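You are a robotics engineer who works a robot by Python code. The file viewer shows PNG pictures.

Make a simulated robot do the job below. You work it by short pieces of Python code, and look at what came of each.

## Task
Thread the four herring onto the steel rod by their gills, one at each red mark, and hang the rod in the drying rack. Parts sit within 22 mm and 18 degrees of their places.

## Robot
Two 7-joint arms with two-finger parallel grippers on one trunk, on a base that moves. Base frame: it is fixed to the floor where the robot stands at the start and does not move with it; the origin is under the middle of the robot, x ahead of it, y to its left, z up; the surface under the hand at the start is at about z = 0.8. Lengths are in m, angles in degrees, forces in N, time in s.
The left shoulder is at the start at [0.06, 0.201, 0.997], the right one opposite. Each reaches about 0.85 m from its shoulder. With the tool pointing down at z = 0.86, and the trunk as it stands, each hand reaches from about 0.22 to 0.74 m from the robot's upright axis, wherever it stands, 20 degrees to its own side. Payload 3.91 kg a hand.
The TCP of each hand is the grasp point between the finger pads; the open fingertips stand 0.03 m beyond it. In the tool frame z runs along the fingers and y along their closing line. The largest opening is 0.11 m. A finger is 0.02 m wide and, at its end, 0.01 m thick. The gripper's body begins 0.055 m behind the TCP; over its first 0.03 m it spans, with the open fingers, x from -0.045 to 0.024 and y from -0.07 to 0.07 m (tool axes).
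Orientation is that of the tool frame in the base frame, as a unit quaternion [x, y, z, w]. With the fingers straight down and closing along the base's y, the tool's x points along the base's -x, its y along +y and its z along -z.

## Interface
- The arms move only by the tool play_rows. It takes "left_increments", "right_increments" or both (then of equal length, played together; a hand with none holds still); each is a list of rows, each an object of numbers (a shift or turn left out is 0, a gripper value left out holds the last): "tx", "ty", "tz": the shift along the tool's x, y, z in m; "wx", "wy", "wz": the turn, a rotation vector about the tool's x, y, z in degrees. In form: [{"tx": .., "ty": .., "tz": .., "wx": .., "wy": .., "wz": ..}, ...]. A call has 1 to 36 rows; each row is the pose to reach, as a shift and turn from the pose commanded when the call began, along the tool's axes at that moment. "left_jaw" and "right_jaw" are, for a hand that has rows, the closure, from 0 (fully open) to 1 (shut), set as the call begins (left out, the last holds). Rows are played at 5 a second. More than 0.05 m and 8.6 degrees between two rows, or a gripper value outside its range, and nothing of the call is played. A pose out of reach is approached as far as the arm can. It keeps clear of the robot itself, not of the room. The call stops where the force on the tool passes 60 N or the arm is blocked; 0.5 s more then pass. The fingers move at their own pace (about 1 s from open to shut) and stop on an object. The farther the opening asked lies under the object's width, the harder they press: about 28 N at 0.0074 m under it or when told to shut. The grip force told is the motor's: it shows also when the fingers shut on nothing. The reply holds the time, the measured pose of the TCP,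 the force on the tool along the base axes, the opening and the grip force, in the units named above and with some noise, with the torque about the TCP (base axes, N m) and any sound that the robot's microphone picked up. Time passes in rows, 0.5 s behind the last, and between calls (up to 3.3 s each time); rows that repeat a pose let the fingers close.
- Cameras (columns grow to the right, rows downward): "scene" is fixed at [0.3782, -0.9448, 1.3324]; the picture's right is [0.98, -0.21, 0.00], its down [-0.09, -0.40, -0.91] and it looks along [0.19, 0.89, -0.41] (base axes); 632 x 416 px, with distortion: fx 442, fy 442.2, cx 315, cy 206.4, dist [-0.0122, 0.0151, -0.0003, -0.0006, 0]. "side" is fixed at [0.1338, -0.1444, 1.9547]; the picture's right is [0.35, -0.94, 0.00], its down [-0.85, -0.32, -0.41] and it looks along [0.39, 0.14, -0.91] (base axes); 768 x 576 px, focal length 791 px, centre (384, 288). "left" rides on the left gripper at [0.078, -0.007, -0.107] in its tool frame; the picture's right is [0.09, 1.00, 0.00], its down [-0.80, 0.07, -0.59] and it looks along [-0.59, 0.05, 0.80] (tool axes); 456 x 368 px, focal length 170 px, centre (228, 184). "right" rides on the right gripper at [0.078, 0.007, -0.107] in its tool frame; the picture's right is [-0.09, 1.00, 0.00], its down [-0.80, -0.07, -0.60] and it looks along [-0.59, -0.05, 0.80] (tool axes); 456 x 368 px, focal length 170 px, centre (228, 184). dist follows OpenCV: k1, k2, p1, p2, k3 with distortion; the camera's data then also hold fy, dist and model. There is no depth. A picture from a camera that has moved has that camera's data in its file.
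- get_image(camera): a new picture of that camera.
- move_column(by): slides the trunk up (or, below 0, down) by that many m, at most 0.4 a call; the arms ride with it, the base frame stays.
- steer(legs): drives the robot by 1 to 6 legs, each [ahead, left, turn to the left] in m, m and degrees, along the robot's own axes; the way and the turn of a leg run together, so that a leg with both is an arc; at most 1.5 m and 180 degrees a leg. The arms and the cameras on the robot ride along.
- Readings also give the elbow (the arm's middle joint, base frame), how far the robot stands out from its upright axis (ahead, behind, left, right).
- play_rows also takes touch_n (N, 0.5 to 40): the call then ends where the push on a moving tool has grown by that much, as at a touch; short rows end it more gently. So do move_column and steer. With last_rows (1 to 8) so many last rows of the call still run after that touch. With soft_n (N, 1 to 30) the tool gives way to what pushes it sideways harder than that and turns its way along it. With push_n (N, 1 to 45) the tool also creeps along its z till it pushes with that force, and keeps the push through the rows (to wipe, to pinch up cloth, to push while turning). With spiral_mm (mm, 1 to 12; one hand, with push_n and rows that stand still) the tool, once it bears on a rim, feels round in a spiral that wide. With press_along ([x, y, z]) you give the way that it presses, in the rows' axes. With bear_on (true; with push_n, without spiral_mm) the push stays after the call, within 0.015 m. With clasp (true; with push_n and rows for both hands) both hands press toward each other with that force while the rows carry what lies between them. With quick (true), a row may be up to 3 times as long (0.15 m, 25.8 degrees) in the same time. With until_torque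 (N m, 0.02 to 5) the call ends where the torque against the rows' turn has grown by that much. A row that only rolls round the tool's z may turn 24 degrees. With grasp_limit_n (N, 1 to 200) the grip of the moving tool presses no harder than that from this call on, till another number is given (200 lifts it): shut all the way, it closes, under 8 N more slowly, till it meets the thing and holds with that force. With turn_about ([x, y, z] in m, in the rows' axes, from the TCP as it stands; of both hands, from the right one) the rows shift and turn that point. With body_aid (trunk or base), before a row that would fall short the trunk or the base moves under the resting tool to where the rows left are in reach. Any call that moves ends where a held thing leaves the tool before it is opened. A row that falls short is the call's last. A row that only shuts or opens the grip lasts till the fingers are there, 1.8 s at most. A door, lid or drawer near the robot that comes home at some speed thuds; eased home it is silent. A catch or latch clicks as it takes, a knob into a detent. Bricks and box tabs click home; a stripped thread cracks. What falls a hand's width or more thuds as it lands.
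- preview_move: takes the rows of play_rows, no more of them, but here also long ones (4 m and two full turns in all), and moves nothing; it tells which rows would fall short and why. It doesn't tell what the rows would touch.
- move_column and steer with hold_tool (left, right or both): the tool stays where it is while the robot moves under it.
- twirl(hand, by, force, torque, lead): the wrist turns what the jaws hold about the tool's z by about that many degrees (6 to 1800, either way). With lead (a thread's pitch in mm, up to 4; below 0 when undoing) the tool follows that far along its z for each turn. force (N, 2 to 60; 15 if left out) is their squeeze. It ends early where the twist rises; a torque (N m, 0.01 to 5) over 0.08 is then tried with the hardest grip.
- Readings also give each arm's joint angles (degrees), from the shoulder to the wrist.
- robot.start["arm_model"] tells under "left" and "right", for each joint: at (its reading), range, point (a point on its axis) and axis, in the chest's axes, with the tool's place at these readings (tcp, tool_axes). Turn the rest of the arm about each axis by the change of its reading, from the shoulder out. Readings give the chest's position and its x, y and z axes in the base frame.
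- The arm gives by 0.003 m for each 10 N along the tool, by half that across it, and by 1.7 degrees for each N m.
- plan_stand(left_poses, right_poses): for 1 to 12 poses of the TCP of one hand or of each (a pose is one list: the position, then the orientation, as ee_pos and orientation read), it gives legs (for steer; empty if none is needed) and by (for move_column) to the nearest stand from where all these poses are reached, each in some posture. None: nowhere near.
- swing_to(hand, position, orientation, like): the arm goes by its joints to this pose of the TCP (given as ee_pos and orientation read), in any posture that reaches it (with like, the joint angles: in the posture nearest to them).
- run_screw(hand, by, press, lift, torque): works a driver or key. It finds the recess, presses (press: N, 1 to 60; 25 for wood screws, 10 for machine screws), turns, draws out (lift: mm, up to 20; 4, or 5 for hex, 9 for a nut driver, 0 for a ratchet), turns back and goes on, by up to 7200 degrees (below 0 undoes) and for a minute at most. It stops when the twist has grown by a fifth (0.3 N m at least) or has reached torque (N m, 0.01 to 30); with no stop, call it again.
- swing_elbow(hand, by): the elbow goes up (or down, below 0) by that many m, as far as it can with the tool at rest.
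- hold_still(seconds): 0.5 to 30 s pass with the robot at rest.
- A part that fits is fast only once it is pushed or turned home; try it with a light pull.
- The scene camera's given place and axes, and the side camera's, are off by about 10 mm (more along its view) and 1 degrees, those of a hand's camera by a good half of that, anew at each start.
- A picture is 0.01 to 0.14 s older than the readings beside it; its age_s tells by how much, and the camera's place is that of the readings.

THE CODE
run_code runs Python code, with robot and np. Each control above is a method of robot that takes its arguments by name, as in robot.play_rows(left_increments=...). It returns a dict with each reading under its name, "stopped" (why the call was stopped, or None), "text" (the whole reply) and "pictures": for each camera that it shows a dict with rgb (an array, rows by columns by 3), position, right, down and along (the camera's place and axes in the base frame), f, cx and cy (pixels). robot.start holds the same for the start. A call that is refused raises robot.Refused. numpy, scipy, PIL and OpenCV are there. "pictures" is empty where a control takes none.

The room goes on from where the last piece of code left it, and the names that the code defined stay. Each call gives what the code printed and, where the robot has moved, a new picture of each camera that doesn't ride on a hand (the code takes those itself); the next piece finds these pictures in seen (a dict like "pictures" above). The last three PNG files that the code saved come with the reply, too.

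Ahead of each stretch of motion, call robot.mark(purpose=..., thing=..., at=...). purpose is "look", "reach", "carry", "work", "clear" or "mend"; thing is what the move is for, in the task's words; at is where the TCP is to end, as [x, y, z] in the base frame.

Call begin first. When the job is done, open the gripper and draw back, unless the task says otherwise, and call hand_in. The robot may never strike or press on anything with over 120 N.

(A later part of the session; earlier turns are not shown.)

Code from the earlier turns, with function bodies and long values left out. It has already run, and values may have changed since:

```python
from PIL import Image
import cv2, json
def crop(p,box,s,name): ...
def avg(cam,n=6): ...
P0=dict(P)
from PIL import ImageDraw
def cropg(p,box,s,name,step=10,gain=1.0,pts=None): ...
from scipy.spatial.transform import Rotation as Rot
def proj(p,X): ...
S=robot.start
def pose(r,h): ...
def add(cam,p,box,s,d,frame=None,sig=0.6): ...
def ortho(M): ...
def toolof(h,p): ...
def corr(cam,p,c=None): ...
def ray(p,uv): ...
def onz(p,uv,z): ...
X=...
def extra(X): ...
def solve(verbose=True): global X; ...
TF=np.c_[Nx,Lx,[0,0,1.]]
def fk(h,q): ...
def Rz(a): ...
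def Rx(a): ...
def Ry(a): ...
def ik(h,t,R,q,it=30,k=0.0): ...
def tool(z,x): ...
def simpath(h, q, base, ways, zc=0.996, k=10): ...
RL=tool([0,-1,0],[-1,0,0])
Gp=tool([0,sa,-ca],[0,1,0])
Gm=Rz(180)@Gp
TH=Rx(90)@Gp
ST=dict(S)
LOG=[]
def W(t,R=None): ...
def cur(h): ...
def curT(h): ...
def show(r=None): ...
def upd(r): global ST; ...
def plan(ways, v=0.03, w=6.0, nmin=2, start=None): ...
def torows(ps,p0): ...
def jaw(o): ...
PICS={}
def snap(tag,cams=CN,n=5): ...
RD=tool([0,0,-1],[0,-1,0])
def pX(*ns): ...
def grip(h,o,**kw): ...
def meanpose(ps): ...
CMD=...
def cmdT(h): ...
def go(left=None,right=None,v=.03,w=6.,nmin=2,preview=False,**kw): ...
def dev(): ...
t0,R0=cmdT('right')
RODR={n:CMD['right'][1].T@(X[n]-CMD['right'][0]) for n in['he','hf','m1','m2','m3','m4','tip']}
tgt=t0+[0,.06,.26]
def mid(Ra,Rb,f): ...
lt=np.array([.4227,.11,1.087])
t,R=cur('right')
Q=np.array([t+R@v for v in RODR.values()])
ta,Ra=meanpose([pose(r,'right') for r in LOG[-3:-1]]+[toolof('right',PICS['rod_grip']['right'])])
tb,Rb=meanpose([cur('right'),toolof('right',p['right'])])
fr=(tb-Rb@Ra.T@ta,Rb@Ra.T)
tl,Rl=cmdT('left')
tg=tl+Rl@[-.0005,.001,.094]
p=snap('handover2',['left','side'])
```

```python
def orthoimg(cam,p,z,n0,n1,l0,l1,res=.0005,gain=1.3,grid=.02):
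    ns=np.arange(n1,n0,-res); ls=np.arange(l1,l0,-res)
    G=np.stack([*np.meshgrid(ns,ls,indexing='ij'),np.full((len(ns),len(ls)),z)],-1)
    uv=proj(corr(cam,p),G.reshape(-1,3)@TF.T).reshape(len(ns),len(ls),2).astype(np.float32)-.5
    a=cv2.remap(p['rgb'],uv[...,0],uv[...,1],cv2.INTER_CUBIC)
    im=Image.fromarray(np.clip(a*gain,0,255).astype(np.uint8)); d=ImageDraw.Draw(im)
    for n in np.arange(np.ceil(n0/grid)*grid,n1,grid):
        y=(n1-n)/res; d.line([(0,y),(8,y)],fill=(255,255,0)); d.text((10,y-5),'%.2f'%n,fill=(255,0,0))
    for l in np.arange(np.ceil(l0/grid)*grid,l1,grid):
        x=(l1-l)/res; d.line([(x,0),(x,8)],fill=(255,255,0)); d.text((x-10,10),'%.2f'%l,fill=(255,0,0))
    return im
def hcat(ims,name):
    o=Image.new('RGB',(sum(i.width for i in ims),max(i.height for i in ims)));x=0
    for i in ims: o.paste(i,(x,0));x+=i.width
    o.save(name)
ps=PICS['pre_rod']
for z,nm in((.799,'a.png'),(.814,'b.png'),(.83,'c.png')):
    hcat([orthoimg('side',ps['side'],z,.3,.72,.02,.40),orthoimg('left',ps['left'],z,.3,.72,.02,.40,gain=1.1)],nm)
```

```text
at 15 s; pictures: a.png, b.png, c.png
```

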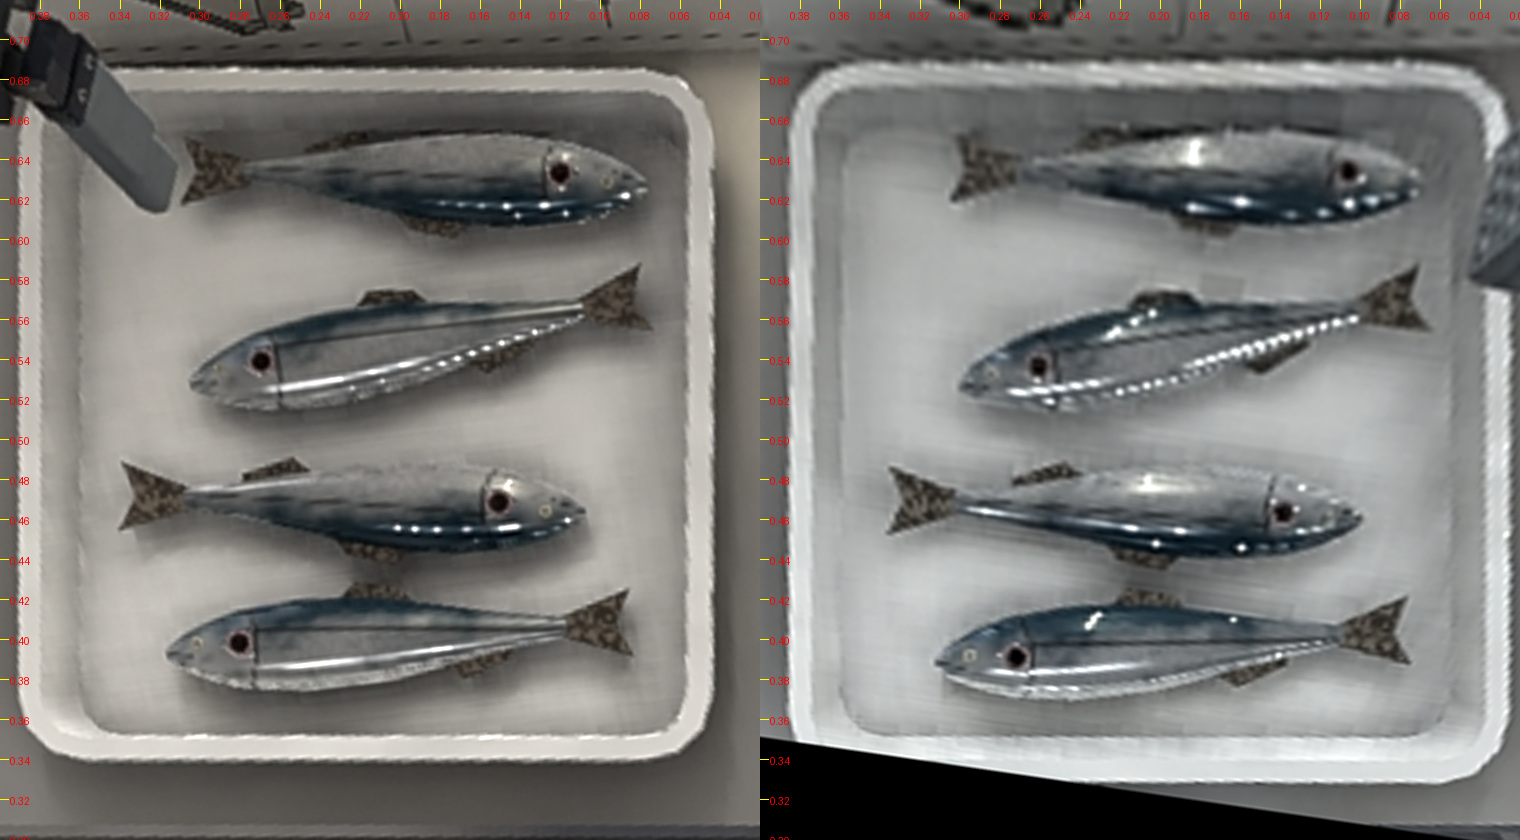

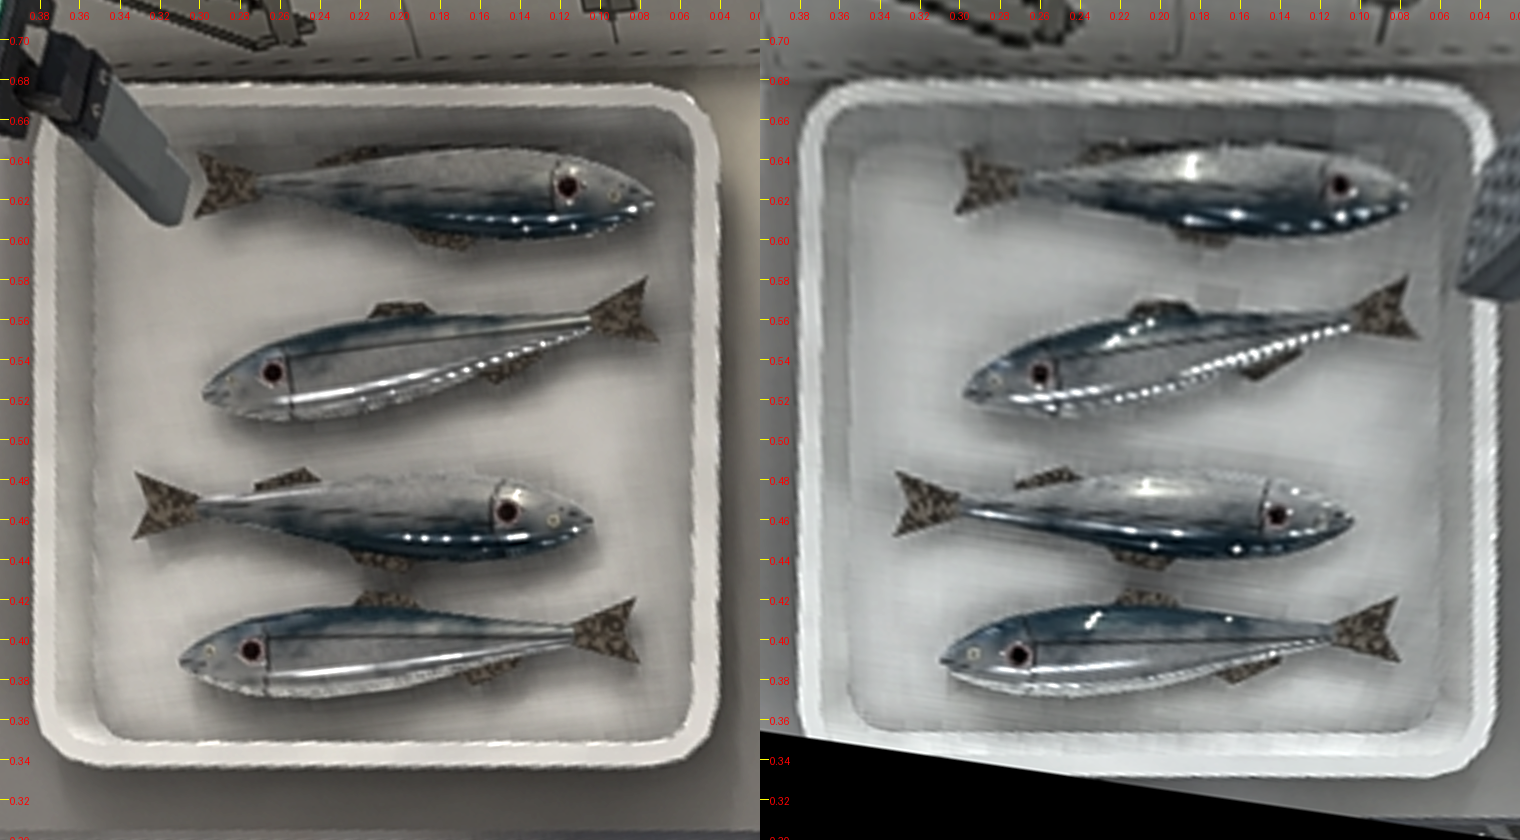

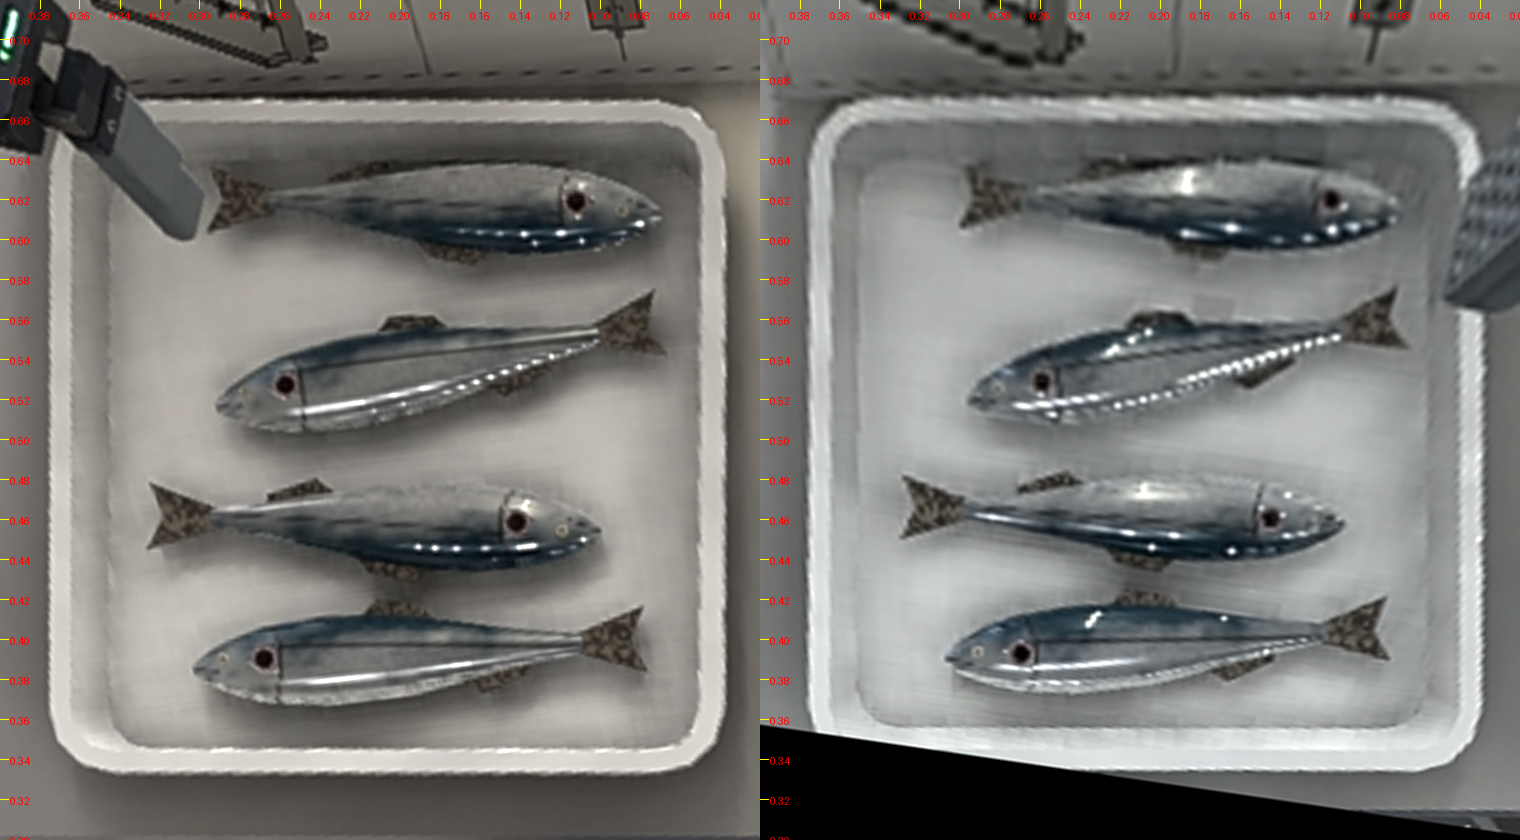

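```python
def tri(*obs):
    A=np.zeros((3,3));b=np.zeros(3);rs=[]
    for cam,p,uv in obs:
        o,d=ray(corr(cam,p),uv); M=np.eye(3)-np.outer(d,d); A+=M;b+=M@o; rs.append((o,M))
    x=np.linalg.solve(A,b); return TF.T@x,[round(1000*np.linalg.norm(M@(x-o)),1) for o,M in rs]
print('sign',tri(('side',P0['side'],(54,35.5)),('scene',P0['scene'],(307.5,91.5))),tri(('side',P0['side'],(344.5,57)),('scene',P0['scene'],(378,115))))
cs=corr('side',P0['side']); print(TF.T@onz(cs,(343,237),.797))
print('leg',TF.T@onz(cs,(163,510),.02),TF.T@onz(cs,(173,511),.02),TF.T@onz(corr('scene',P0['scene']),(196,369),.02))
print('shelf',tri(('side',P0['side'],(150,490)),('scene',P0['scene'],(193.5,325.5))))
print('base',[TF.T@onz(cs,q,.22) for q in[(240,553),(255,548),(270,547),(285,548),(320,558)]])
def segdist(a,b,c,d):
    u=np.linspace(0,1,25)[:,None]; A=a+(b-a)*u; B=c+(d-c)*u
    return np.linalg.norm(A[:,None]-B[None],axis=2).min()
def simpath(h,q,base,ways,zc=.996,k=10,rod=None):
    B=Rz(base[2]);o=np.array([base[0],base[1],zc])
    p,Q,_,_=fk(h,q); p=B@p+o;Q=B@Q
    for name,t,R in ways:
        t=np.array(t,float); rv=Rot.from_matrix(R@Q.T).as_rotvec(); n=int(max(np.linalg.norm(t-p)/.02,np.linalg.norm(rv)/.09,1))+1; em=0; cl=9
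        for i in range(1,n+1):
            q,e,pts=ik(h,B.T@(p+(t-p)*i/n-o),B.T@Rot.from_rotvec(rv*i/n).as_matrix()@Q,q,k=k); em=max(em,e)
            if rod is not None: cl=min(cl,segdist(B@pts[3]+o,B@pts[5]+o,*rod))
        print(f'{h:5s} {name:8s} turn {np.degrees(np.linalg.norm(rv)):.0f} err {em:.3f}/{e:.3f} cl {cl:.2f}',q.round(0),'elbow',(B@pts[3]+o).round(2),'wrist',(B@pts[5]+o).round(2))
        p,Q=t,R
    return q
b1=(0.035,.30,-12.85); rod=(np.array([.54,.69,1.25]),np.array([.54,.16,1.25]))
simpath('left',ST['left_joint angles'],b1,[('wait',rod[0],RL),('mid',[.54,.3,1.14],RL),('pre',[.57,-.04,1.08],RL),('rack',[.673,-.04,1.06],RL),('rack',[.673,-.04,1.02],RL),('out',[.673,.05,1.03],RL)])
DN=tool([0,0,-1],[-1,0,0])
simpath('right',ST['right_joint angles'],b1,[('pre2',[.46,.19,.9],Gm),('f2',[.46,.19,.83],Gm),('up',[.46,.18,.9],Gm),('dn',[.48,.08,.97],DN),('mid2',[.52,.08,1.07],Rx(20)@Gp),('th',[.54,.09,1.15],TH),('th',[.54,.10,1.2],TH),('m1',[.54,.56,1.2],TH),('back',[.54,.48,1.13],TH),('b2',[.54,.3,1.0],Gp),('dn',[.58,.2,.93],DN),('pre4',[.62,.16,.88],Gm),('f4',[.623,.16,.83],Gm),('up',[.61,.15,.9],Gm),('dn',[.55,.07,.97],DN)],rod=rod);
```

```text
sign (array([0.8367, 0.4058, 1.0596]), [np.float64(1.7), np.float64(1.7)]) (array([ 0.847 , -0.0142,  1.0593]), [np.float64(0.0), np.float64(0.0)])
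[ 0.7003 -0.0173  0.797 ]
leg [0.331  0.4081 0.02  ] [0.3316 0.384  0.02  ] [0.3308 0.3977 0.02  ]
shelf (array([0.342 , 0.3762, 0.247 ]), [np.float64(0.7), np.float64(0.7)])
base [array([0.2423, 0.1673, 0.22  ]), array([0.2559, 0.1382, 0.22  ]), array([0.2616, 0.1076, 0.22  ]), array([0.2635, 0.0762, 0.22  ]), array([0.253 , 0.0009, 0.22  ])]
left  wait     turn 0 err 0.025/0.025 cl 9.00 [ 68.  44.  72.  28.  32. 115.  22.] elbow [0.29 0.74 1.15] wrist [0.54 0.9  1.25]
left  mid      turn 0 err 0.000/0.000 cl 9.00 [58. 41. 76. 98. 35. 48. -7.] elbow [0.31 0.71 1.17] wrist [0.54 0.5  1.14]
left  pre      turn 0 err 0.000/0.000 cl 9.00 [  1.  70.  56.  67.  33.  22. -11.] elbow [0.46 0.45 1.1 ] wrist [0.57 0.17 1.08]
left  rack     turn 0 err 0.000/0.000 cl 9.00 [-8. 80. 45. 31. 29. 45. -2.] elbow [0.45 0.39 1.07] wrist [0.67 0.17 1.06]
left  rack     turn 0 err 0.000/0.000 cl 9.00 [-6. 83. 46. 33. 30. 44. -7.] elbow [0.46 0.39 1.05] wrist [0.67 0.17 1.02]
left  out      turn 0 err 0.000/0.000 cl 9.00 [  8.  73.  48.  52.  33.  43. -12.] elbow [0.47 0.48 1.07] wrist [0.67 0.26 1.03]
right pre2     turn 40 err 0.000/0.000 cl 0.09 [-48.  56.  -9.  86. -41.  80. -41.] elbow [0.26 0.18 1.25] wrist [0.46 0.32 1.06]
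right f2       turn 0 err 0.000/0.000 cl 0.20 [-48.  64. -11.  87. -41.  72. -37.] elbow [0.28 0.2  1.21] wrist [0.46 0.32 0.99]
right up       turn 0 err 0.000/0.000 cl 0.20 [-50.  56. -13.  87. -39.  78. -43.] elbow [0.25 0.18 1.25] wrist [0.46 0.31 1.06]
right dn       turn 97 err 0.000/0.000 cl 0.11 [-39.  34. -29.  88.  -4.  66.   2.] elbow [0.19 0.07 1.3 ] wrist [0.48 0.08 1.17]
right mid2     turn 104 err 0.000/0.000 cl 0.12 [ -7.  37. -15.  68.  46.  94.  69.] elbow [ 0.23 -0.02  1.26] wrist [ 0.52 -0.1   1.17]
right th       turn 70 err 0.000/0.000 cl 0.27 [23. 55. 34. 75. 78. 95. 64.] elbow [ 0.26 -0.13  1.14] wrist [ 0.54 -0.07  1.02]
right th       turn 0 err 0.000/0.000 cl 0.28 [24. 53. 42. 74. 77. 89. 69.] elbow [ 0.25 -0.13  1.15] wrist [ 0.54 -0.06  1.07]
right m1       turn 0 err 0.000/0.000 cl 0.18 [-26.  83.  54.  50.  81.  53.  43.] elbow [0.37 0.14 1.08] wrist [0.54 0.4  1.07]
right back     turn 0 err 0.000/0.000 cl 0.19 [-12.  83.  52.  66.  79.  59.  37.] elbow [0.38 0.06 1.06] wrist [0.54 0.32 1.  ]
right b2       turn 90 err 0.000/0.000 cl 0.09 [-25.  46.   2.  73.  22.  62.  95.] elbow [0.26 0.06 1.25] wrist [0.54 0.17 1.16]
right dn       turn 97 err 0.000/0.000 cl 0.08 [-27.  56.   1.  61. -19.  74.  22.] elbow [0.3  0.09 1.22] wrist [0.58 0.2  1.13]
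right pre4     turn 97 err 0.000/0.000 cl 0.10 [-36.  78. -12.  41. -42.  90. -63.] elbow [0.34 0.18 1.13] wrist [0.62 0.29 1.04]
right f4       turn 0 err 0.000/0.000 cl 0.19 [-35.  83. -14.  40. -41.  86. -61.] elbow [0.35 0.19 1.1 ] wrist [0.62 0.29 0.99]
right up       turn 0 err 0.000/0.000 cl 0.16 [-38.  73. -16.  46. -39.  88. -63.] elbow [0.33 0.18 1.16] wrist [0.61 0.28 1.06]
right dn       turn 97 err 0.000/0.000 cl 0.09 [-31.  44. -26.  70.  -2.  73.  -1.] elbow [0.25 0.08 1.27] wrist [0.55 0.07 1.17]
at 15 s; pictures: none, as the robot has not moved
```

```python
b1=(0.03,.30,-12.85); rod=(np.array([.48,.63,1.32]),np.array([.48,.10,1.32]))
simpath('left',ST['left_joint angles'],b1,[('wait',rod[0],RL),('mid',[.52,.3,1.18],RL),('pre',[.57,-.04,1.08],RL),('rack',[.673,-.04,1.06],RL),('rack',[.673,-.04,1.02],RL),('out',[.673,.05,1.03],RL)],k=3)
simpath('right',ST['right_joint angles'],b1,[('st',[.38,.1,1.0],RD),('pre2',[.46,.19,.9],Gm),('f2',[.46,.19,.83],Gm),('up',[.46,.18,.89],Gm),('dn',[.47,.08,.95],DN),('mid2',[.48,.02,1.08],Rx(20)@Gp),('th',[.48,.02,1.22],TH),('th',[.48,.04,1.28],TH),('m1',[.48,.5,1.28],TH),('back',[.48,.43,1.2],TH),('b2',[.5,.27,1.0],Gp),('dn',[.55,.2,.92],DN),('pre4',[.61,.16,.88],Gm),('f4',[.623,.16,.83],Gm),('up',[.60,.15,.89],Gm),('dn',[.53,.07,.95],DN)],rod=rod,k=3);
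```

```text
left  wait     turn 0 err 0.025/0.006 cl 9.00 [ 78.  23.  56.  49.  59. 115.  16.] elbow [0.21 0.7  1.24] wrist [0.48 0.84 1.32]
left  mid      turn 0 err 0.000/0.000 cl 9.00 [ 53.  25.  62.  97.  54.  58. -14.] elbow [0.26 0.67 1.24] wrist [0.52 0.51 1.18]
left  pre      turn 0 err 0.000/0.000 cl 9.00 [ -2.  67.  47.  65.  47.  26. -20.] elbow [0.44 0.45 1.13] wrist [0.57 0.17 1.08]
left  rack     turn 0 err 0.000/0.000 cl 9.00 [-11.  79.  35.  28.  40.  48.  -4.] elbow [0.44 0.37 1.08] wrist [0.67 0.17 1.06]
left  rack     turn 0 err 0.000/0.000 cl 9.00 [-9. 82. 36. 30. 41. 47. -9.] elbow [0.45 0.38 1.06] wrist [0.67 0.17 1.02]
left  out      turn 0 err 0.000/0.000 cl 9.00 [  4.  71.  39.  50.  43.  46. -16.] elbow [0.46 0.47 1.09] wrist [0.67 0.26 1.03]
right st       turn 0 err 0.000/0.000 cl 0.05 [-24.  16.   1. 105. -20.  69. -69.] elbow [ 0.11 -0.    1.31] wrist [0.38 0.1  1.2 ]
right pre2     turn 40 err 0.000/0.000 cl 0.16 [-46.  56.  -6.  84. -43.  82. -40.] elbow [0.26 0.17 1.24] wrist [0.46 0.32 1.06]
right f2       turn 0 err 0.000/0.000 cl 0.21 [-45.  64.  -7.  85. -44.  74. -35.] elbow [0.29 0.19 1.21] wrist [0.46 0.32 0.99]
right up       turn 0 err 0.000/0.000 cl 0.21 [-46.  57.  -8.  86. -43.  80. -40.] elbow [0.26 0.17 1.24] wrist [0.46 0.31 1.05]
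right dn       turn 97 err 0.000/0.000 cl 0.15 [-32.  33. -20.  91. -10.  63.   6.] elbow [0.19 0.05 1.3 ] wrist [0.47 0.08 1.15]
right mid2     turn 104 err 0.000/0.000 cl 0.14 [ -4.  34. -20.  69.  45. 102.  64.] elbow [ 0.2  -0.04  1.26] wrist [ 0.48 -0.16  1.18]
right th       turn 70 err 0.000/0.000 cl 0.27 [ 19.  38.  15.  79.  93. 111.  74.] elbow [ 0.2  -0.11  1.22] wrist [ 0.48 -0.14  1.09]
right th       turn 0 err 0.000/0.000 cl 0.27 [ 19.  34.  21.  77.  95. 103.  79.] elbow [ 0.18 -0.1   1.24] wrist [ 0.48 -0.12  1.15]
right m1       turn 0 err 0.000/0.000 cl 0.16 [-25.  59.  39.  71. 105.  58.  39.] elbow [0.31 0.09 1.2 ] wrist [0.48 0.34 1.15]
right back     turn 0 err 0.000/0.000 cl 0.17 [-13.  60.  38.  85. 101.  68.  34.] elbow [0.32 0.03 1.18] wrist [0.48 0.27 1.07]
right b2       turn 90 err 0.000/0.000 cl 0.14 [-27.  39.  -4.  83.  27.  61.  89.] elbow [0.23 0.05 1.28] wrist [0.5  0.14 1.16]
right dn       turn 97 err 0.000/0.000 cl 0.14 [-29.  52.  -2.  69. -17.  69.  23.] elbow [0.28 0.09 1.24] wrist [0.55 0.2  1.13]
right pre4     turn 97 err 0.000/0.000 cl 0.16 [-34.  76.  -6.  43. -47.  90. -60.] elbow [0.34 0.17 1.14] wrist [0.61 0.29 1.04]
right f4       turn 0 err 0.000/0.000 cl 0.23 [-32.  83.  -7.  38. -47.  88. -60.] elbow [0.35 0.18 1.1 ] wrist [0.62 0.29 0.99]
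right up       turn 0 err 0.000/0.000 cl 0.21 [-35.  73.  -8.  49. -46.  89. -60.] elbow [0.33 0.17 1.15] wrist [0.6  0.28 1.05]
right dn       turn 97 err 0.000/0.000 cl 0.14 [-24.  41. -14.  76. -11.  69.   5.] elbow [0.24 0.04 1.27] wrist [0.53 0.07 1.15]
at 15 s; pictures: none, as the robot has not moved
```

```python
robot.mark(purpose='clear',thing='steel rod',at=list(cur('right')[0]))
grip('right',.058); dev()
tl,Rl=cmdT('left'); tr,Rr=cmdT('right')
Lw=[(tl+[0,.01,0],Rl),([.49,.12,1.10],Rl),([.48,.27,1.31],Rx(-1.5)@Rl)]
Rw=[(tr+[0,0,.045],Rr),([.35,-.21,1.14],Rr),([.37,-.15,.97],mid(Rr,Gm,.6))]
go(left=Lw,right=Rw,preview=True)
p=snap('handover3',['left','side','scene'])
hcat([cropg(PICS['handover']['scene'],(190,90,340,220),5,None,20,1.3),cropg(p['scene'],(190,90,340,220),5,None,20,1.3)],'a.png')
```

```text
t 16.3 stopped None base [-0.0, 0.001, 0.0] chest [0.0023, 0.001, 0.9961]
left T [0.4224 0.0166 1.0848] z [-0.002 -1.    -0.009] x [-1.     0.002  0.   ] F [-0.26 -0.25  0.2 ] M [ 0.321 -0.032 -0.02 ] open 0.0145 28.2 q [10.6, 12.8, -2.9, 118.8, 75.4, 77.1, -44.6] elb [0.2  0.29 1.3 ]
right T [ 0.4239 -0.2227  1.1035] z [-0.002 -0.001 -1.   ] x [-0.    -1.     0.001] F [-0.04  0.73  0.3 ] M [0.014 0.017 0.01 ] open 0.0571 0.0 q [-23.3, 22.6, 1.5, 75.6, -18.8, 90.4, -76.8] elb [ 0.12 -0.3   1.31]
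{'left_mean force': [0.11, 0.01, 0.35], 'right_mean force': [0.18, -0.08, -0.33], "right joints allow a turn about the tool's z of": [300.0, -100.0]}
 dev left [-0.8  0.6 -1.2] [ 0.49  0.03 -0.11]
 dev right [ 0.6 -2.3  2. ] [0.11 0.04 0.  ]
rows 17
every row is in reach
at 16 s; pictures: scene, side, a.png
```

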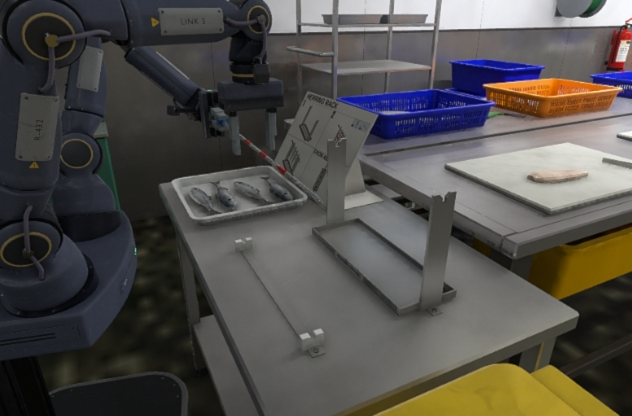

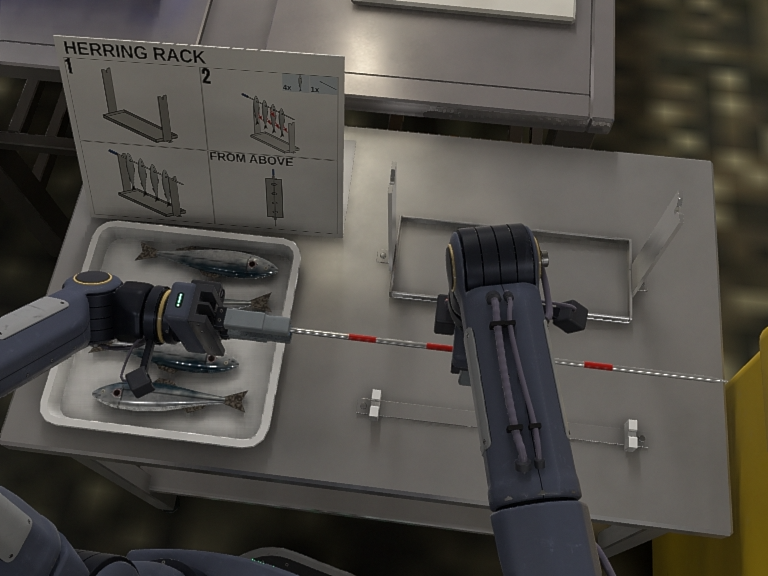

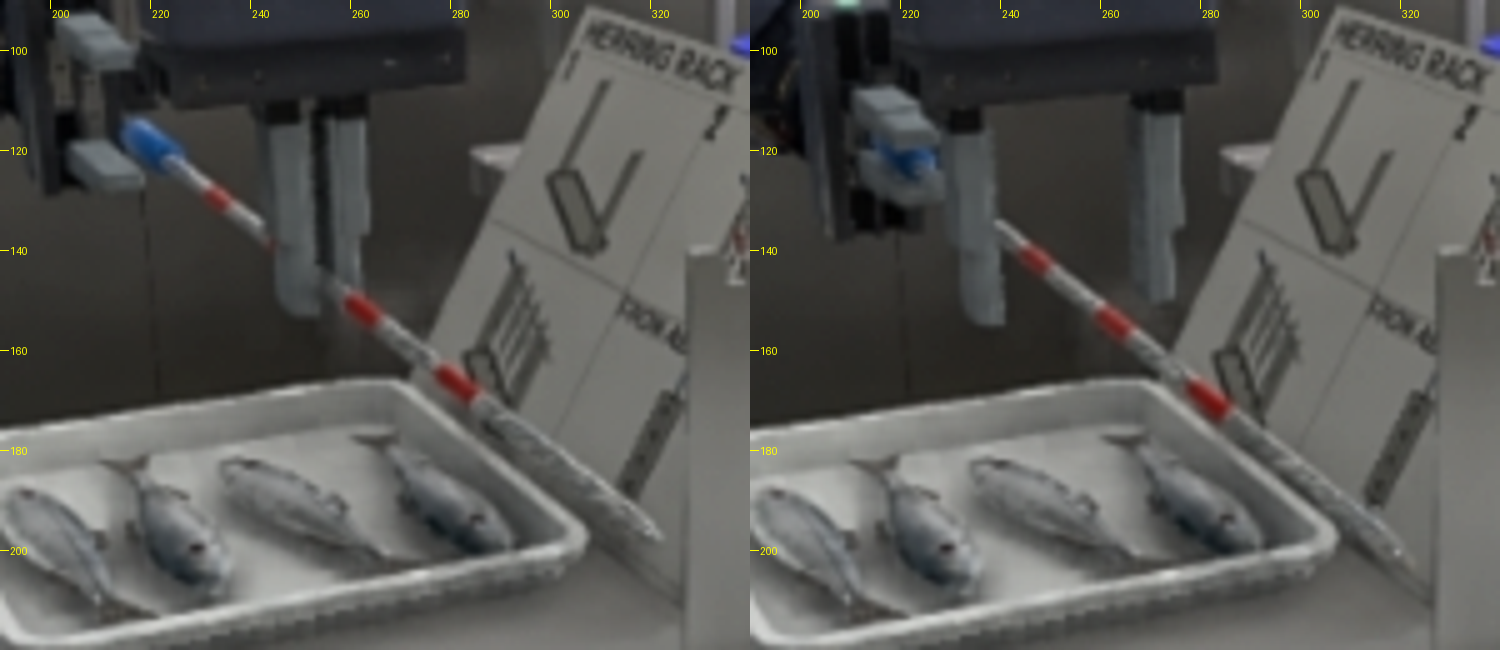

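```python
robot.mark(purpose='carry',thing='steel rod',at=list(W([.51,.59,1.31])))
go(left=Lw,right=Rw)
def drive(dn,dl,**kw):
    b0=np.array(ST['robot x, y, heading']); d=Rz(b0[2]).T@W([dn,dl,0]); c0=np.array(ST['chest position']);A0=ortho(np.array(ST['chest axes']).T)
    r=upd(robot.steer(legs=[[float(d[0]),float(d[1]),0.]],**kw))
    c1=np.array(r['chest position']);A1=ortho(np.array(r['chest axes']).T); D=A1@A0.T
    for h in CMD: CMD[h]=(c1+D@(CMD[h][0]-c0),D@CMD[h][1])
    dev()
if not ST['stopped']:
    snap('predrive')
    drive(.03,.32)
    p=snap('driven')
    names=['h1','h2','h3','h4','n1','n2','n3','n4','d1','d2','d3','d4','v1','v2','v3','v4','rln','rlf','cnl','cnr','cfl','cfr','pln','plf','prn','prf','rrn','rrf']
    cropg(p['right'],(0,0,456,260),3,'a.png',20,1.2,proj(corr('right',p['right']),np.array([X[n] for n in names])))
    cropg(p['left'],(100,0,456,240),4,'b.png',20,1.2,proj(corr('left',p['left']),np.array([X[n] for n in names])))
```

```text
rows 17
t 20.8 stopped None base [-0.0, 0.001, 0.0] chest [0.002, 0.002, 0.9965]
left T [0.4781 0.2676 1.312 ] z [ 0.001 -1.     0.02 ] x [-1.    -0.001 -0.005] F [ 0.31  0.44 -2.1 ] M [ 0.262 -0.019  0.   ] open 0.0145 27.7 q [49.0, 14.4, 15.4, 58.8, 73.4, 115.3, 5.9] elb [0.19 0.34 1.28]
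right T [ 0.3705 -0.1521  0.9694] z [ 0.004 -0.407 -0.913] x [-0.002 -0.913  0.407] F [-0.56  0.23  0.9 ] M [-0.005  0.022 -0.03 ] open 0.0571 0.1 q [-39.1, 31.3, 0.3, 101.2, -37.4, 77.2, -45.9] elb [ 0.15 -0.23  1.31]
{"left joints allow a turn about the tool's z of": [180.0, -160.0], "right joints allow a turn about the tool's z of": [290.0, -140.0]}
 dev left [-1.9 -2.4  2. ] [ 0.33 -0.27  0.06]
 dev right [ 0.5 -2.1 -0.6] [ 0.05 -0.27  0.01]
t 23.3 stopped None base [-0.0402, 0.3146, -0.1] chest [-0.0392, 0.3149, 0.9961]
left T [0.5077 0.5844 1.3115] z [ 0.001 -1.     0.03 ] x [-1.    -0.001 -0.001] F [-0.23  0.36 -0.7 ] M [ 0.235 -0.002 -0.01 ] open 0.0145 28.1 q [49.2, 14.4, 15.4, 59.3, 73.8, 115.3, 5.7] elb [0.22 0.65 1.28]
right T [0.4006 0.164  0.9702] z [ 0.004 -0.407 -0.913] x [-0.002 -0.913  0.407] F [-0.8   0.08 -0.3 ] M [ 0.019 -0.004  0.01 ] open 0.0571 0.0 q [-39.1, 31.3, 0.3, 101.2, -37.4, 77.2, -45.9] elb [0.18 0.08 1.31]
 dev left [-1.8  0.2  2. ] [-0.21 -0.06  0.07]
 dev right [ 1.2 -0.2  0.6] [ 0.06 -0.28  0.02]
at 23 s; pictures: scene, side, a.png, b.png
```

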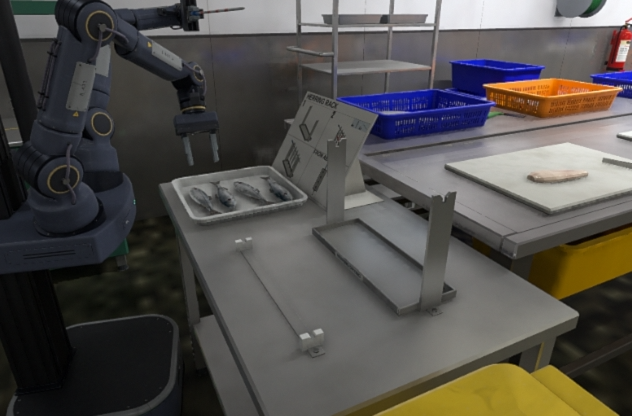

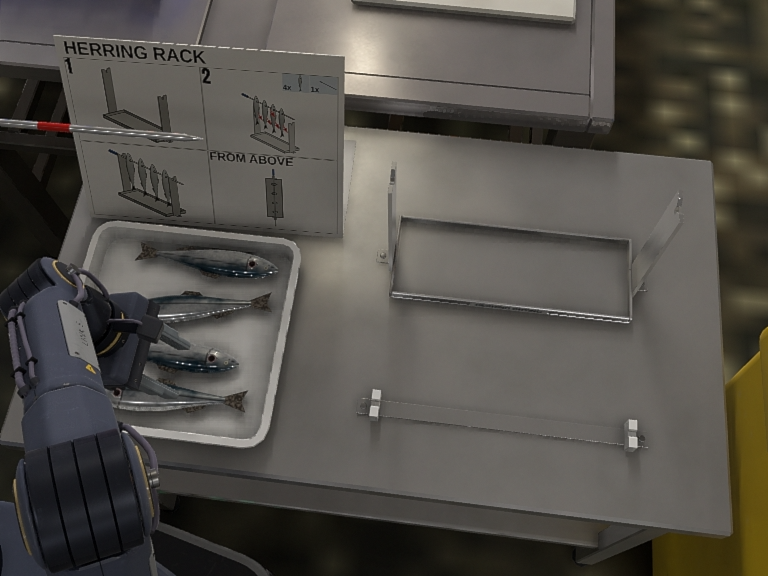

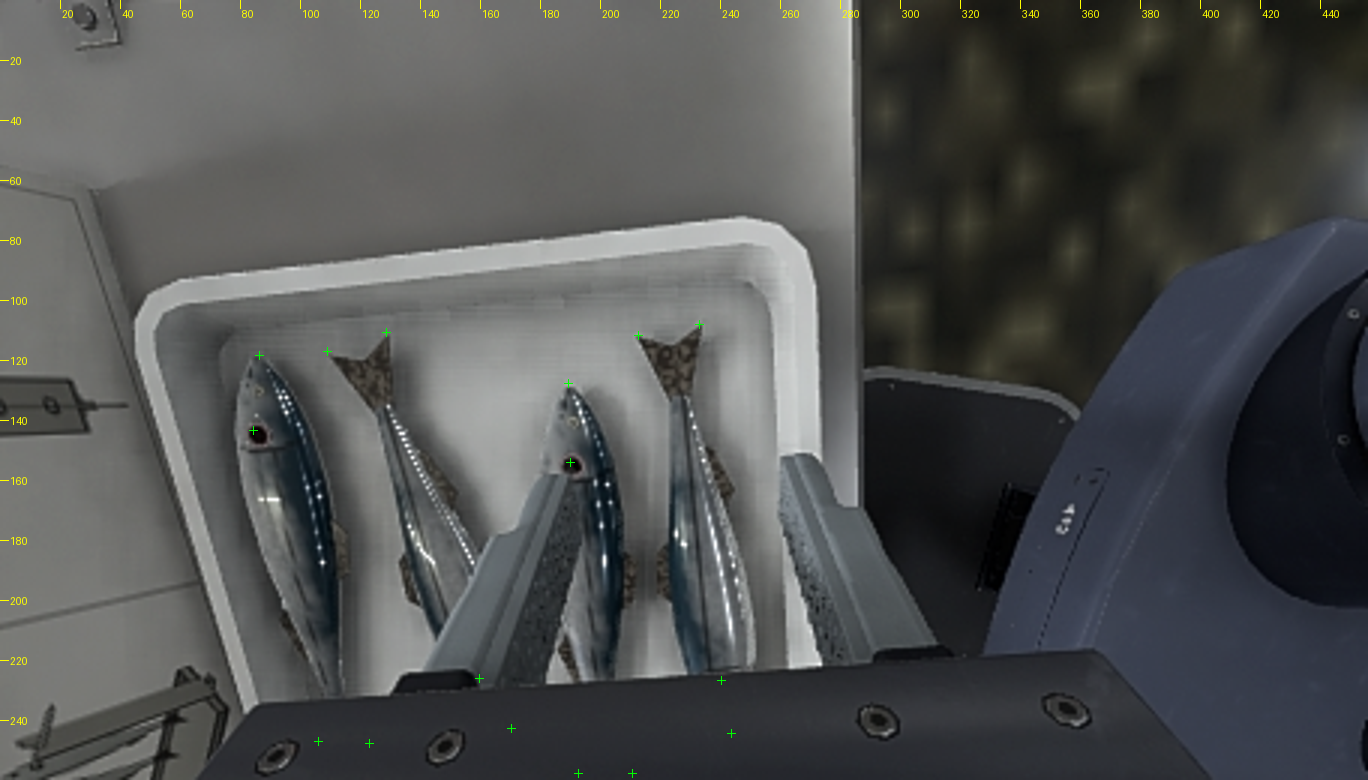

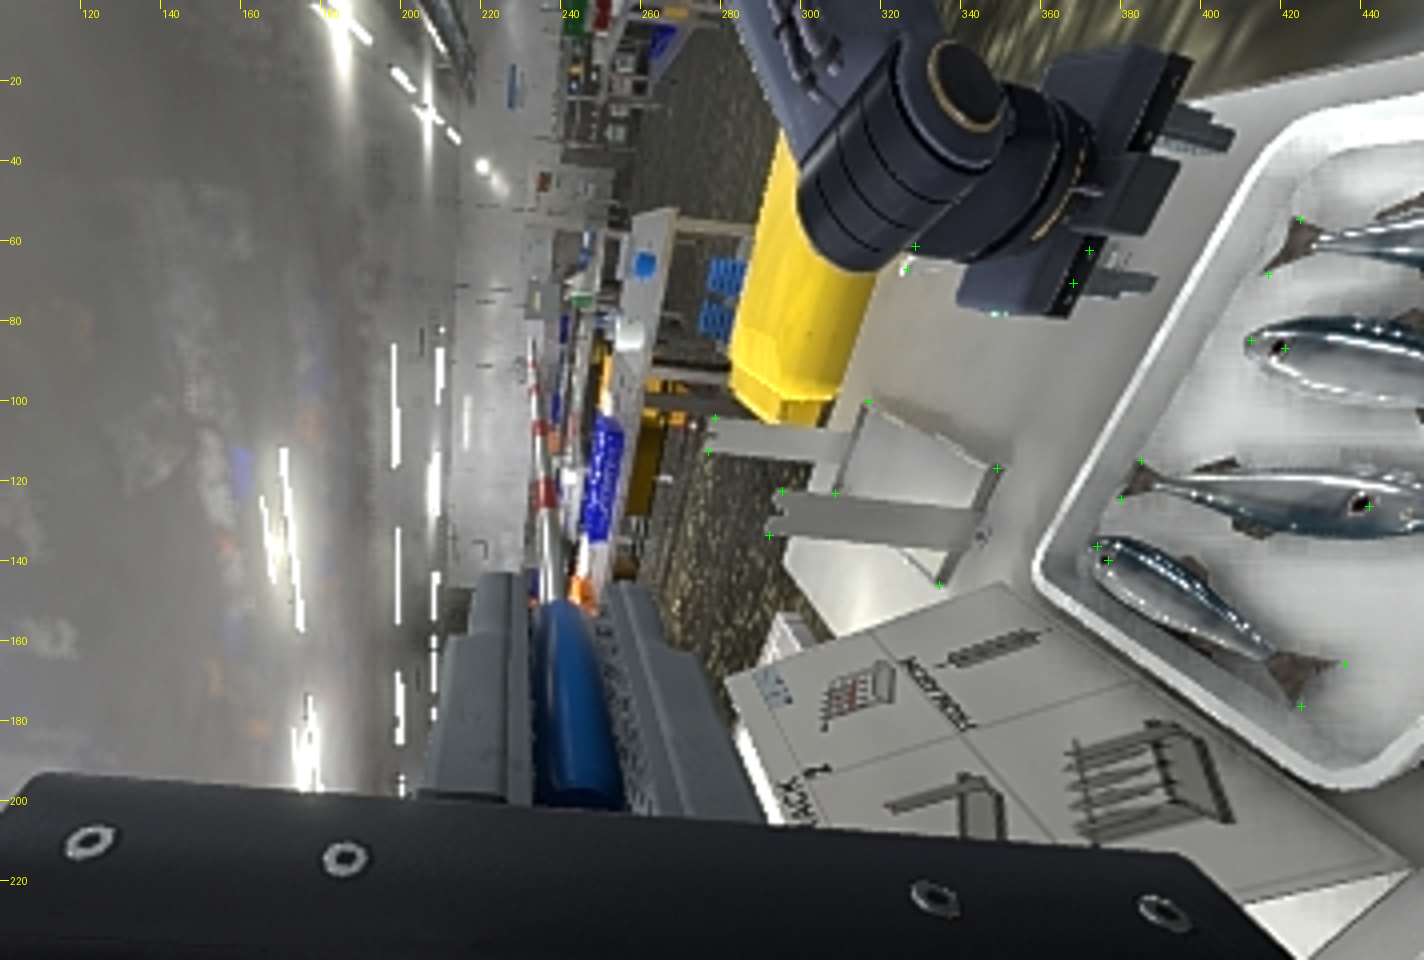

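```python
add('right',p['right'],(0,0),3,dict(h4=(258,435),h2=(572,465),n4=(258,357),n2=(569,386),d3=(329,355),v3=(388,334),d1=(637,335),v1=(702,324)),None,.8)
add('left',p['left'],(100,0),4,dict(h3=(1360,503),h2=(1278,348),pln=(777,490),plf=(765,534),prn=(710,418),prf=(703,451),cfl=(941,586),cnl=(996,466),cnr=(866,400),v4=(1298,707),d4=(1345,663)),None,1.2)
solve(False); pX('h1','h2','h3','h4','n1','n2','n3','n4','d1','d2','d3','d4','v1','v2','v3','v4','tnl','pln','plf','prn','prf')
al=35;sa,ca=np.sin(np.radians(al)),np.cos(np.radians(al))
Gp=tool([0,sa,-ca],[0,1,0]); Gm=Rz(180)@Gp; TH=Rx(90)@Gp
XT=lambda n:TF.T@X[n]
def fishgrasp(i,d=.034,zc=.0223,zm=.8125):
    e=XT(f'n{i}')-(XT(f'd{i}')+XT(f'v{i}'))/2; e[2]=0; e/=np.linalg.norm(e)
    R=tool(e*sa+[0,0,-ca],e); c=XT(f'h{i}')-d*e; c[2]=zm
    return c-zc*R[:,2],R,e
g,Rg,e=fishgrasp(2); print(g,e)
robot.mark(purpose='reach',thing='herring',at=list(W(g)))
go(right=[(g+[0,0,.04],Rg)])
p=snap('pre2',['right','side'])
def fingers(g,Rg,o=.057): return np.array([W(g+Rg@[0,y,.0223]) for y in(-o/2-.01,-o/2,0,o/2,o/2+.01)])
cropg(p['right'],(130,40,330,240),5,'a.png',20,1.4,proj(corr('right',p['right']),np.vstack([fingers(g,Rg),X['h2'],X['n2']])))
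orthoimg('right',p['right'],.8125,.39,.53,.08,.22,res=.0002,grid=.01).save('b.png')
```

```text
res side d1 [ 2.7554 -1.4417]
res right cnl [0.1604 1.6639]
res right cfl [ 2.1578 -0.0839]
res left cnl [-0.826   1.6618]
res right cfl [ 0.2383 -1.7449]
res left m1 [-0.6029  2.0437]
res left cnl [-1.8094  1.0105]
cost 70.15074656443714
scene [9.9037 6.475  5.5569] [0.1456 0.9501 0.5521] [2.0759 2.079  2.0792] [0.1144 0.1091 0.1324]
side [ 6.7874  0.7923 18.1789] [-0.0537 -0.6612  0.6454] [2.4621 2.563  1.5312] [0.1243 0.1153 0.0698]
left [-8.7407  7.6456  9.8441] [ 0.1962 -0.6446 -0.1076] [0.4188 0.647  0.6278] [0.0994 0.0608 0.0671]
right [ 0.7537 -1.9697  8.5139] [-0.2564  0.4244  0.4685] [0.2471 0.7237 0.6361] [0.0966 0.0619 0.071 ]
h1 [0.392  0.271  0.8248]
h2 [0.4605 0.1439 0.8265]
h3 [0.5288 0.2593 0.8281]
h4 [0.6229 0.1147 0.825 ]
n1 [0.3885 0.3113 0.8141]
n2 [0.4594 0.1042 0.8153]
n3 [0.5214 0.2992 0.815 ]
n4 [0.622  0.0749 0.8124]
d1 [0.4209 0.0838 0.8152]
d2 [0.4512 0.335  0.8136]
d3 [0.5808 0.0781 0.8171]
d4 [0.6116 0.3036 0.8142]
v1 [0.3891 0.0814 0.8146]
v2 [0.4847 0.3335 0.8132]
v3 [0.5496 0.0711 0.8147]
v4 [0.6445 0.3009 0.814 ]
tnl [0.3078 0.4374 0.7957]
pln [ 0.6478 -0.1028  1.0371]
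plf [ 0.6975 -0.1025  1.0369]
prn [ 0.6464 -0.482   1.037 ]
prf [ 0.6964 -0.4829  1.0366]
[0.4622 0.1907 0.8308] [-0.0373 -0.9993  0.    ]
rows 7
t 25.2 stopped None base [-0.0402, 0.3144, -0.1] chest [-0.039, 0.3148, 0.9961]
left T [0.5077 0.5832 1.3126] z [ 0.001 -1.     0.03 ] x [-1.    -0.001 -0.004] F [ 0.02 -0.82 -2.4 ] M [ 0.26  -0.029 -0.02 ] open 0.0145 27.9 q [49.2, 14.2, 15.4, 59.5, 73.8, 115.3, 5.5] elb [0.22 0.65 1.29]
right T [0.4642 0.1895 0.8712] z [-0.016 -0.574 -0.818] x [-0.034 -0.818  0.575] F [-0.08  0.53 -0.2 ] M [ 0.    0.   -0.01] open 0.0571 0.0 q [-40.7, 55.6, -4.0, 87.8, -43.7, 75.8, -37.7] elb [0.27 0.16 1.24]
{"right joints allow a turn about the tool's z of": [260.0, -140.0]}
 dev left [-1.8 -1.   3.1] [-0.23 -0.22  0.07]
 dev right [ 1.9 -1.2  0.4] [-0.09 -0.35  0.03]
at 25 s; pictures: scene, side, a.png, b.png
```

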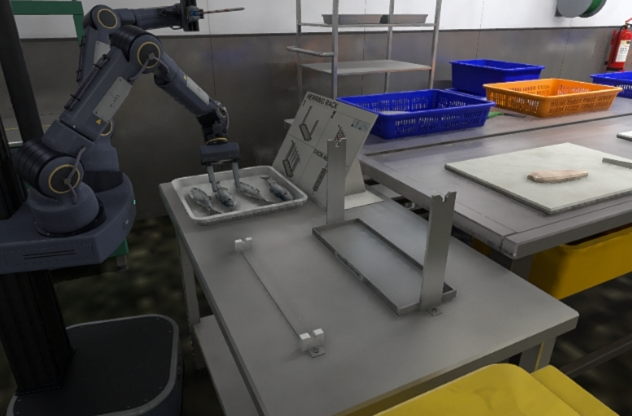

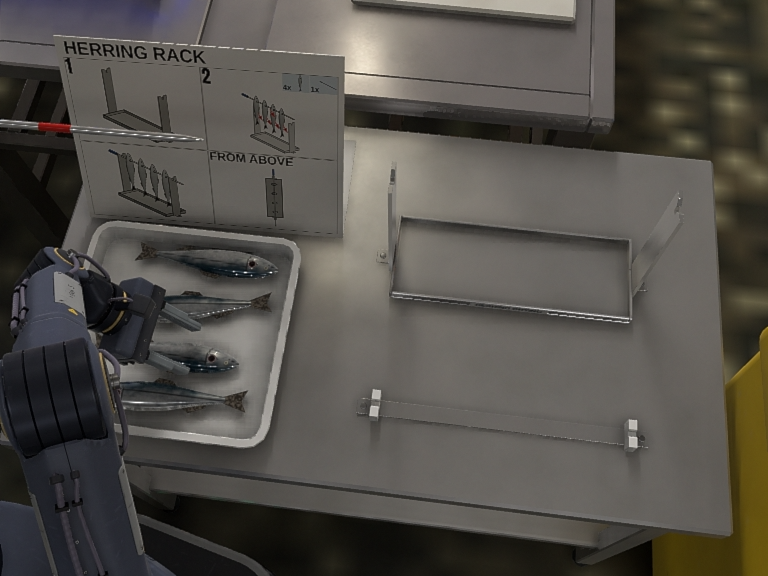

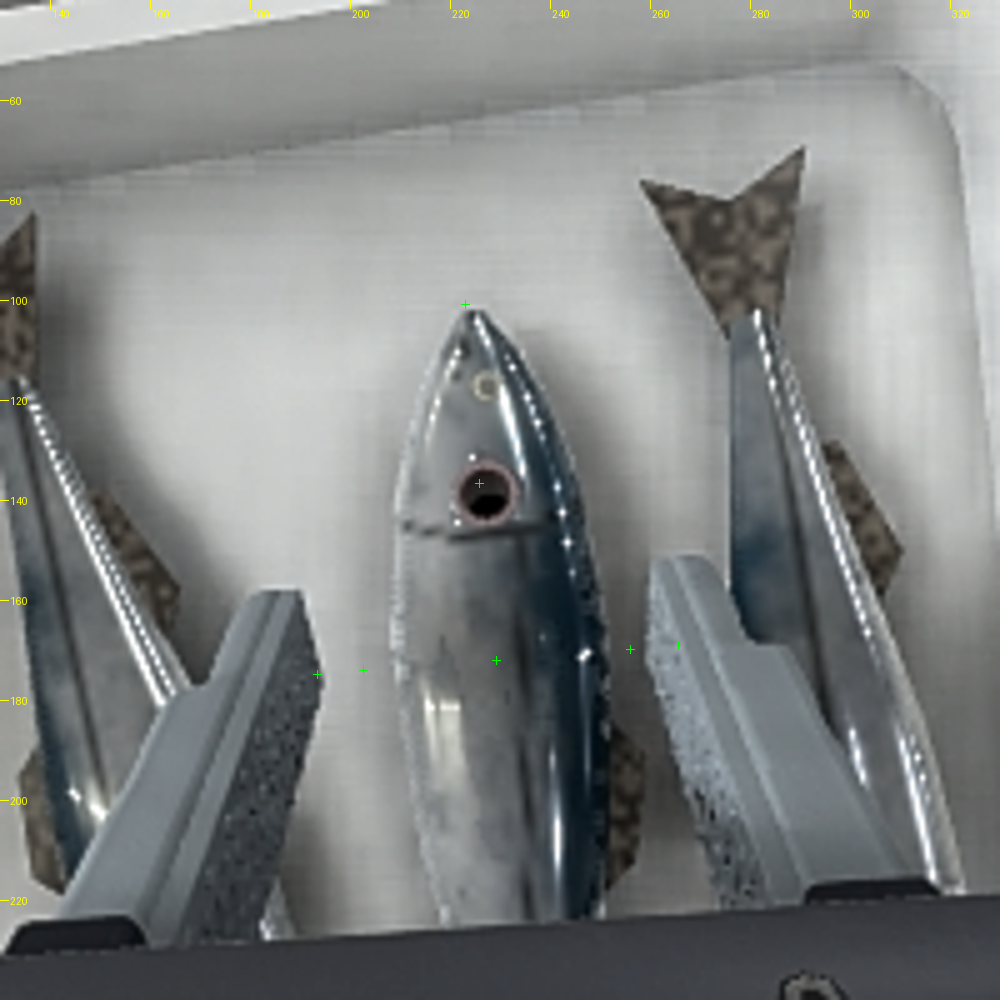

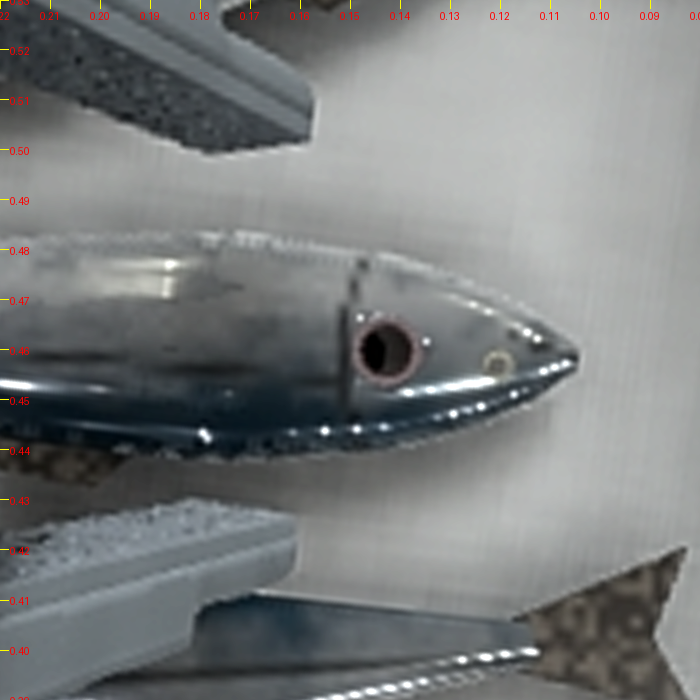

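```python
def sync(h,p=None,k=.6):
    ms=[cur(h)]+([toolof(h,p[h])] if p else []); t,R=meanpose(ms)
    CMD[h]=(CMD[h][0]+k*(t-CMD[h][0]),mid(CMD[h][1],R,k))
sync('right',p)
add('right',p['right'],(130,40),5,dict(h2=(485,492),n2=(471,310),d1=(639,180),v1=(805,146),v3=(34,210)),None,1.0)
g=g+[-.0005,0,0]
go(right=[(g+[0,0,-.0015],Rg)],v=.012,touch_n=2.5)
p=snap('at2',['right','side'])
cropg(p['right'],(130,40,330,240),5,'a.png',20,1.4)
```

```text
rows 6
t 27.6 stopped stopped in row 6 (right hand): the force on the tool changed by as much as was asked; the commanded pose now lies on the row's line, as far along as the tool got base [-0.0402, 0.3144, -0.1] chest [-0.039, 0.3148, 0.996]
left T [0.5079 0.5833 1.3125] z [ 0.001 -1.     0.03 ] x [-1.    -0.001 -0.001] F [ 0.05 -0.22 -0.6 ] M [ 0.277 -0.002  0.01 ] open 0.0145 28.0 q [49.2, 14.3, 15.4, 59.5, 73.8, 115.3, 5.6] elb [0.22 0.65 1.28]
right T [0.4611 0.1909 0.8327] z [-0.017 -0.576 -0.817] x [-0.032 -0.817  0.576] F [-0.5   0.52  0.3 ] M [ 0.023 -0.036  0.01 ] open 0.0571 0.0 q [-40.2, 59.6, -4.5, 88.7, -44.7, 71.8, -34.8] elb [0.29 0.17 1.22]
{"right joints allow a turn about the tool's z of": [260.0, -150.0], 'stopped in row 6 (right hand)': "the force on the tool changed by as much as was asked; the commanded pose now lies on the row's line, as far along as the tool got"}
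 dev left [-1.6 -1.   3. ] [-0.21 -0.06  0.07]
 dev right [0. 0. 0.] [0. 0. 0.]
at 28 s; pictures: scene, side, a.png
```

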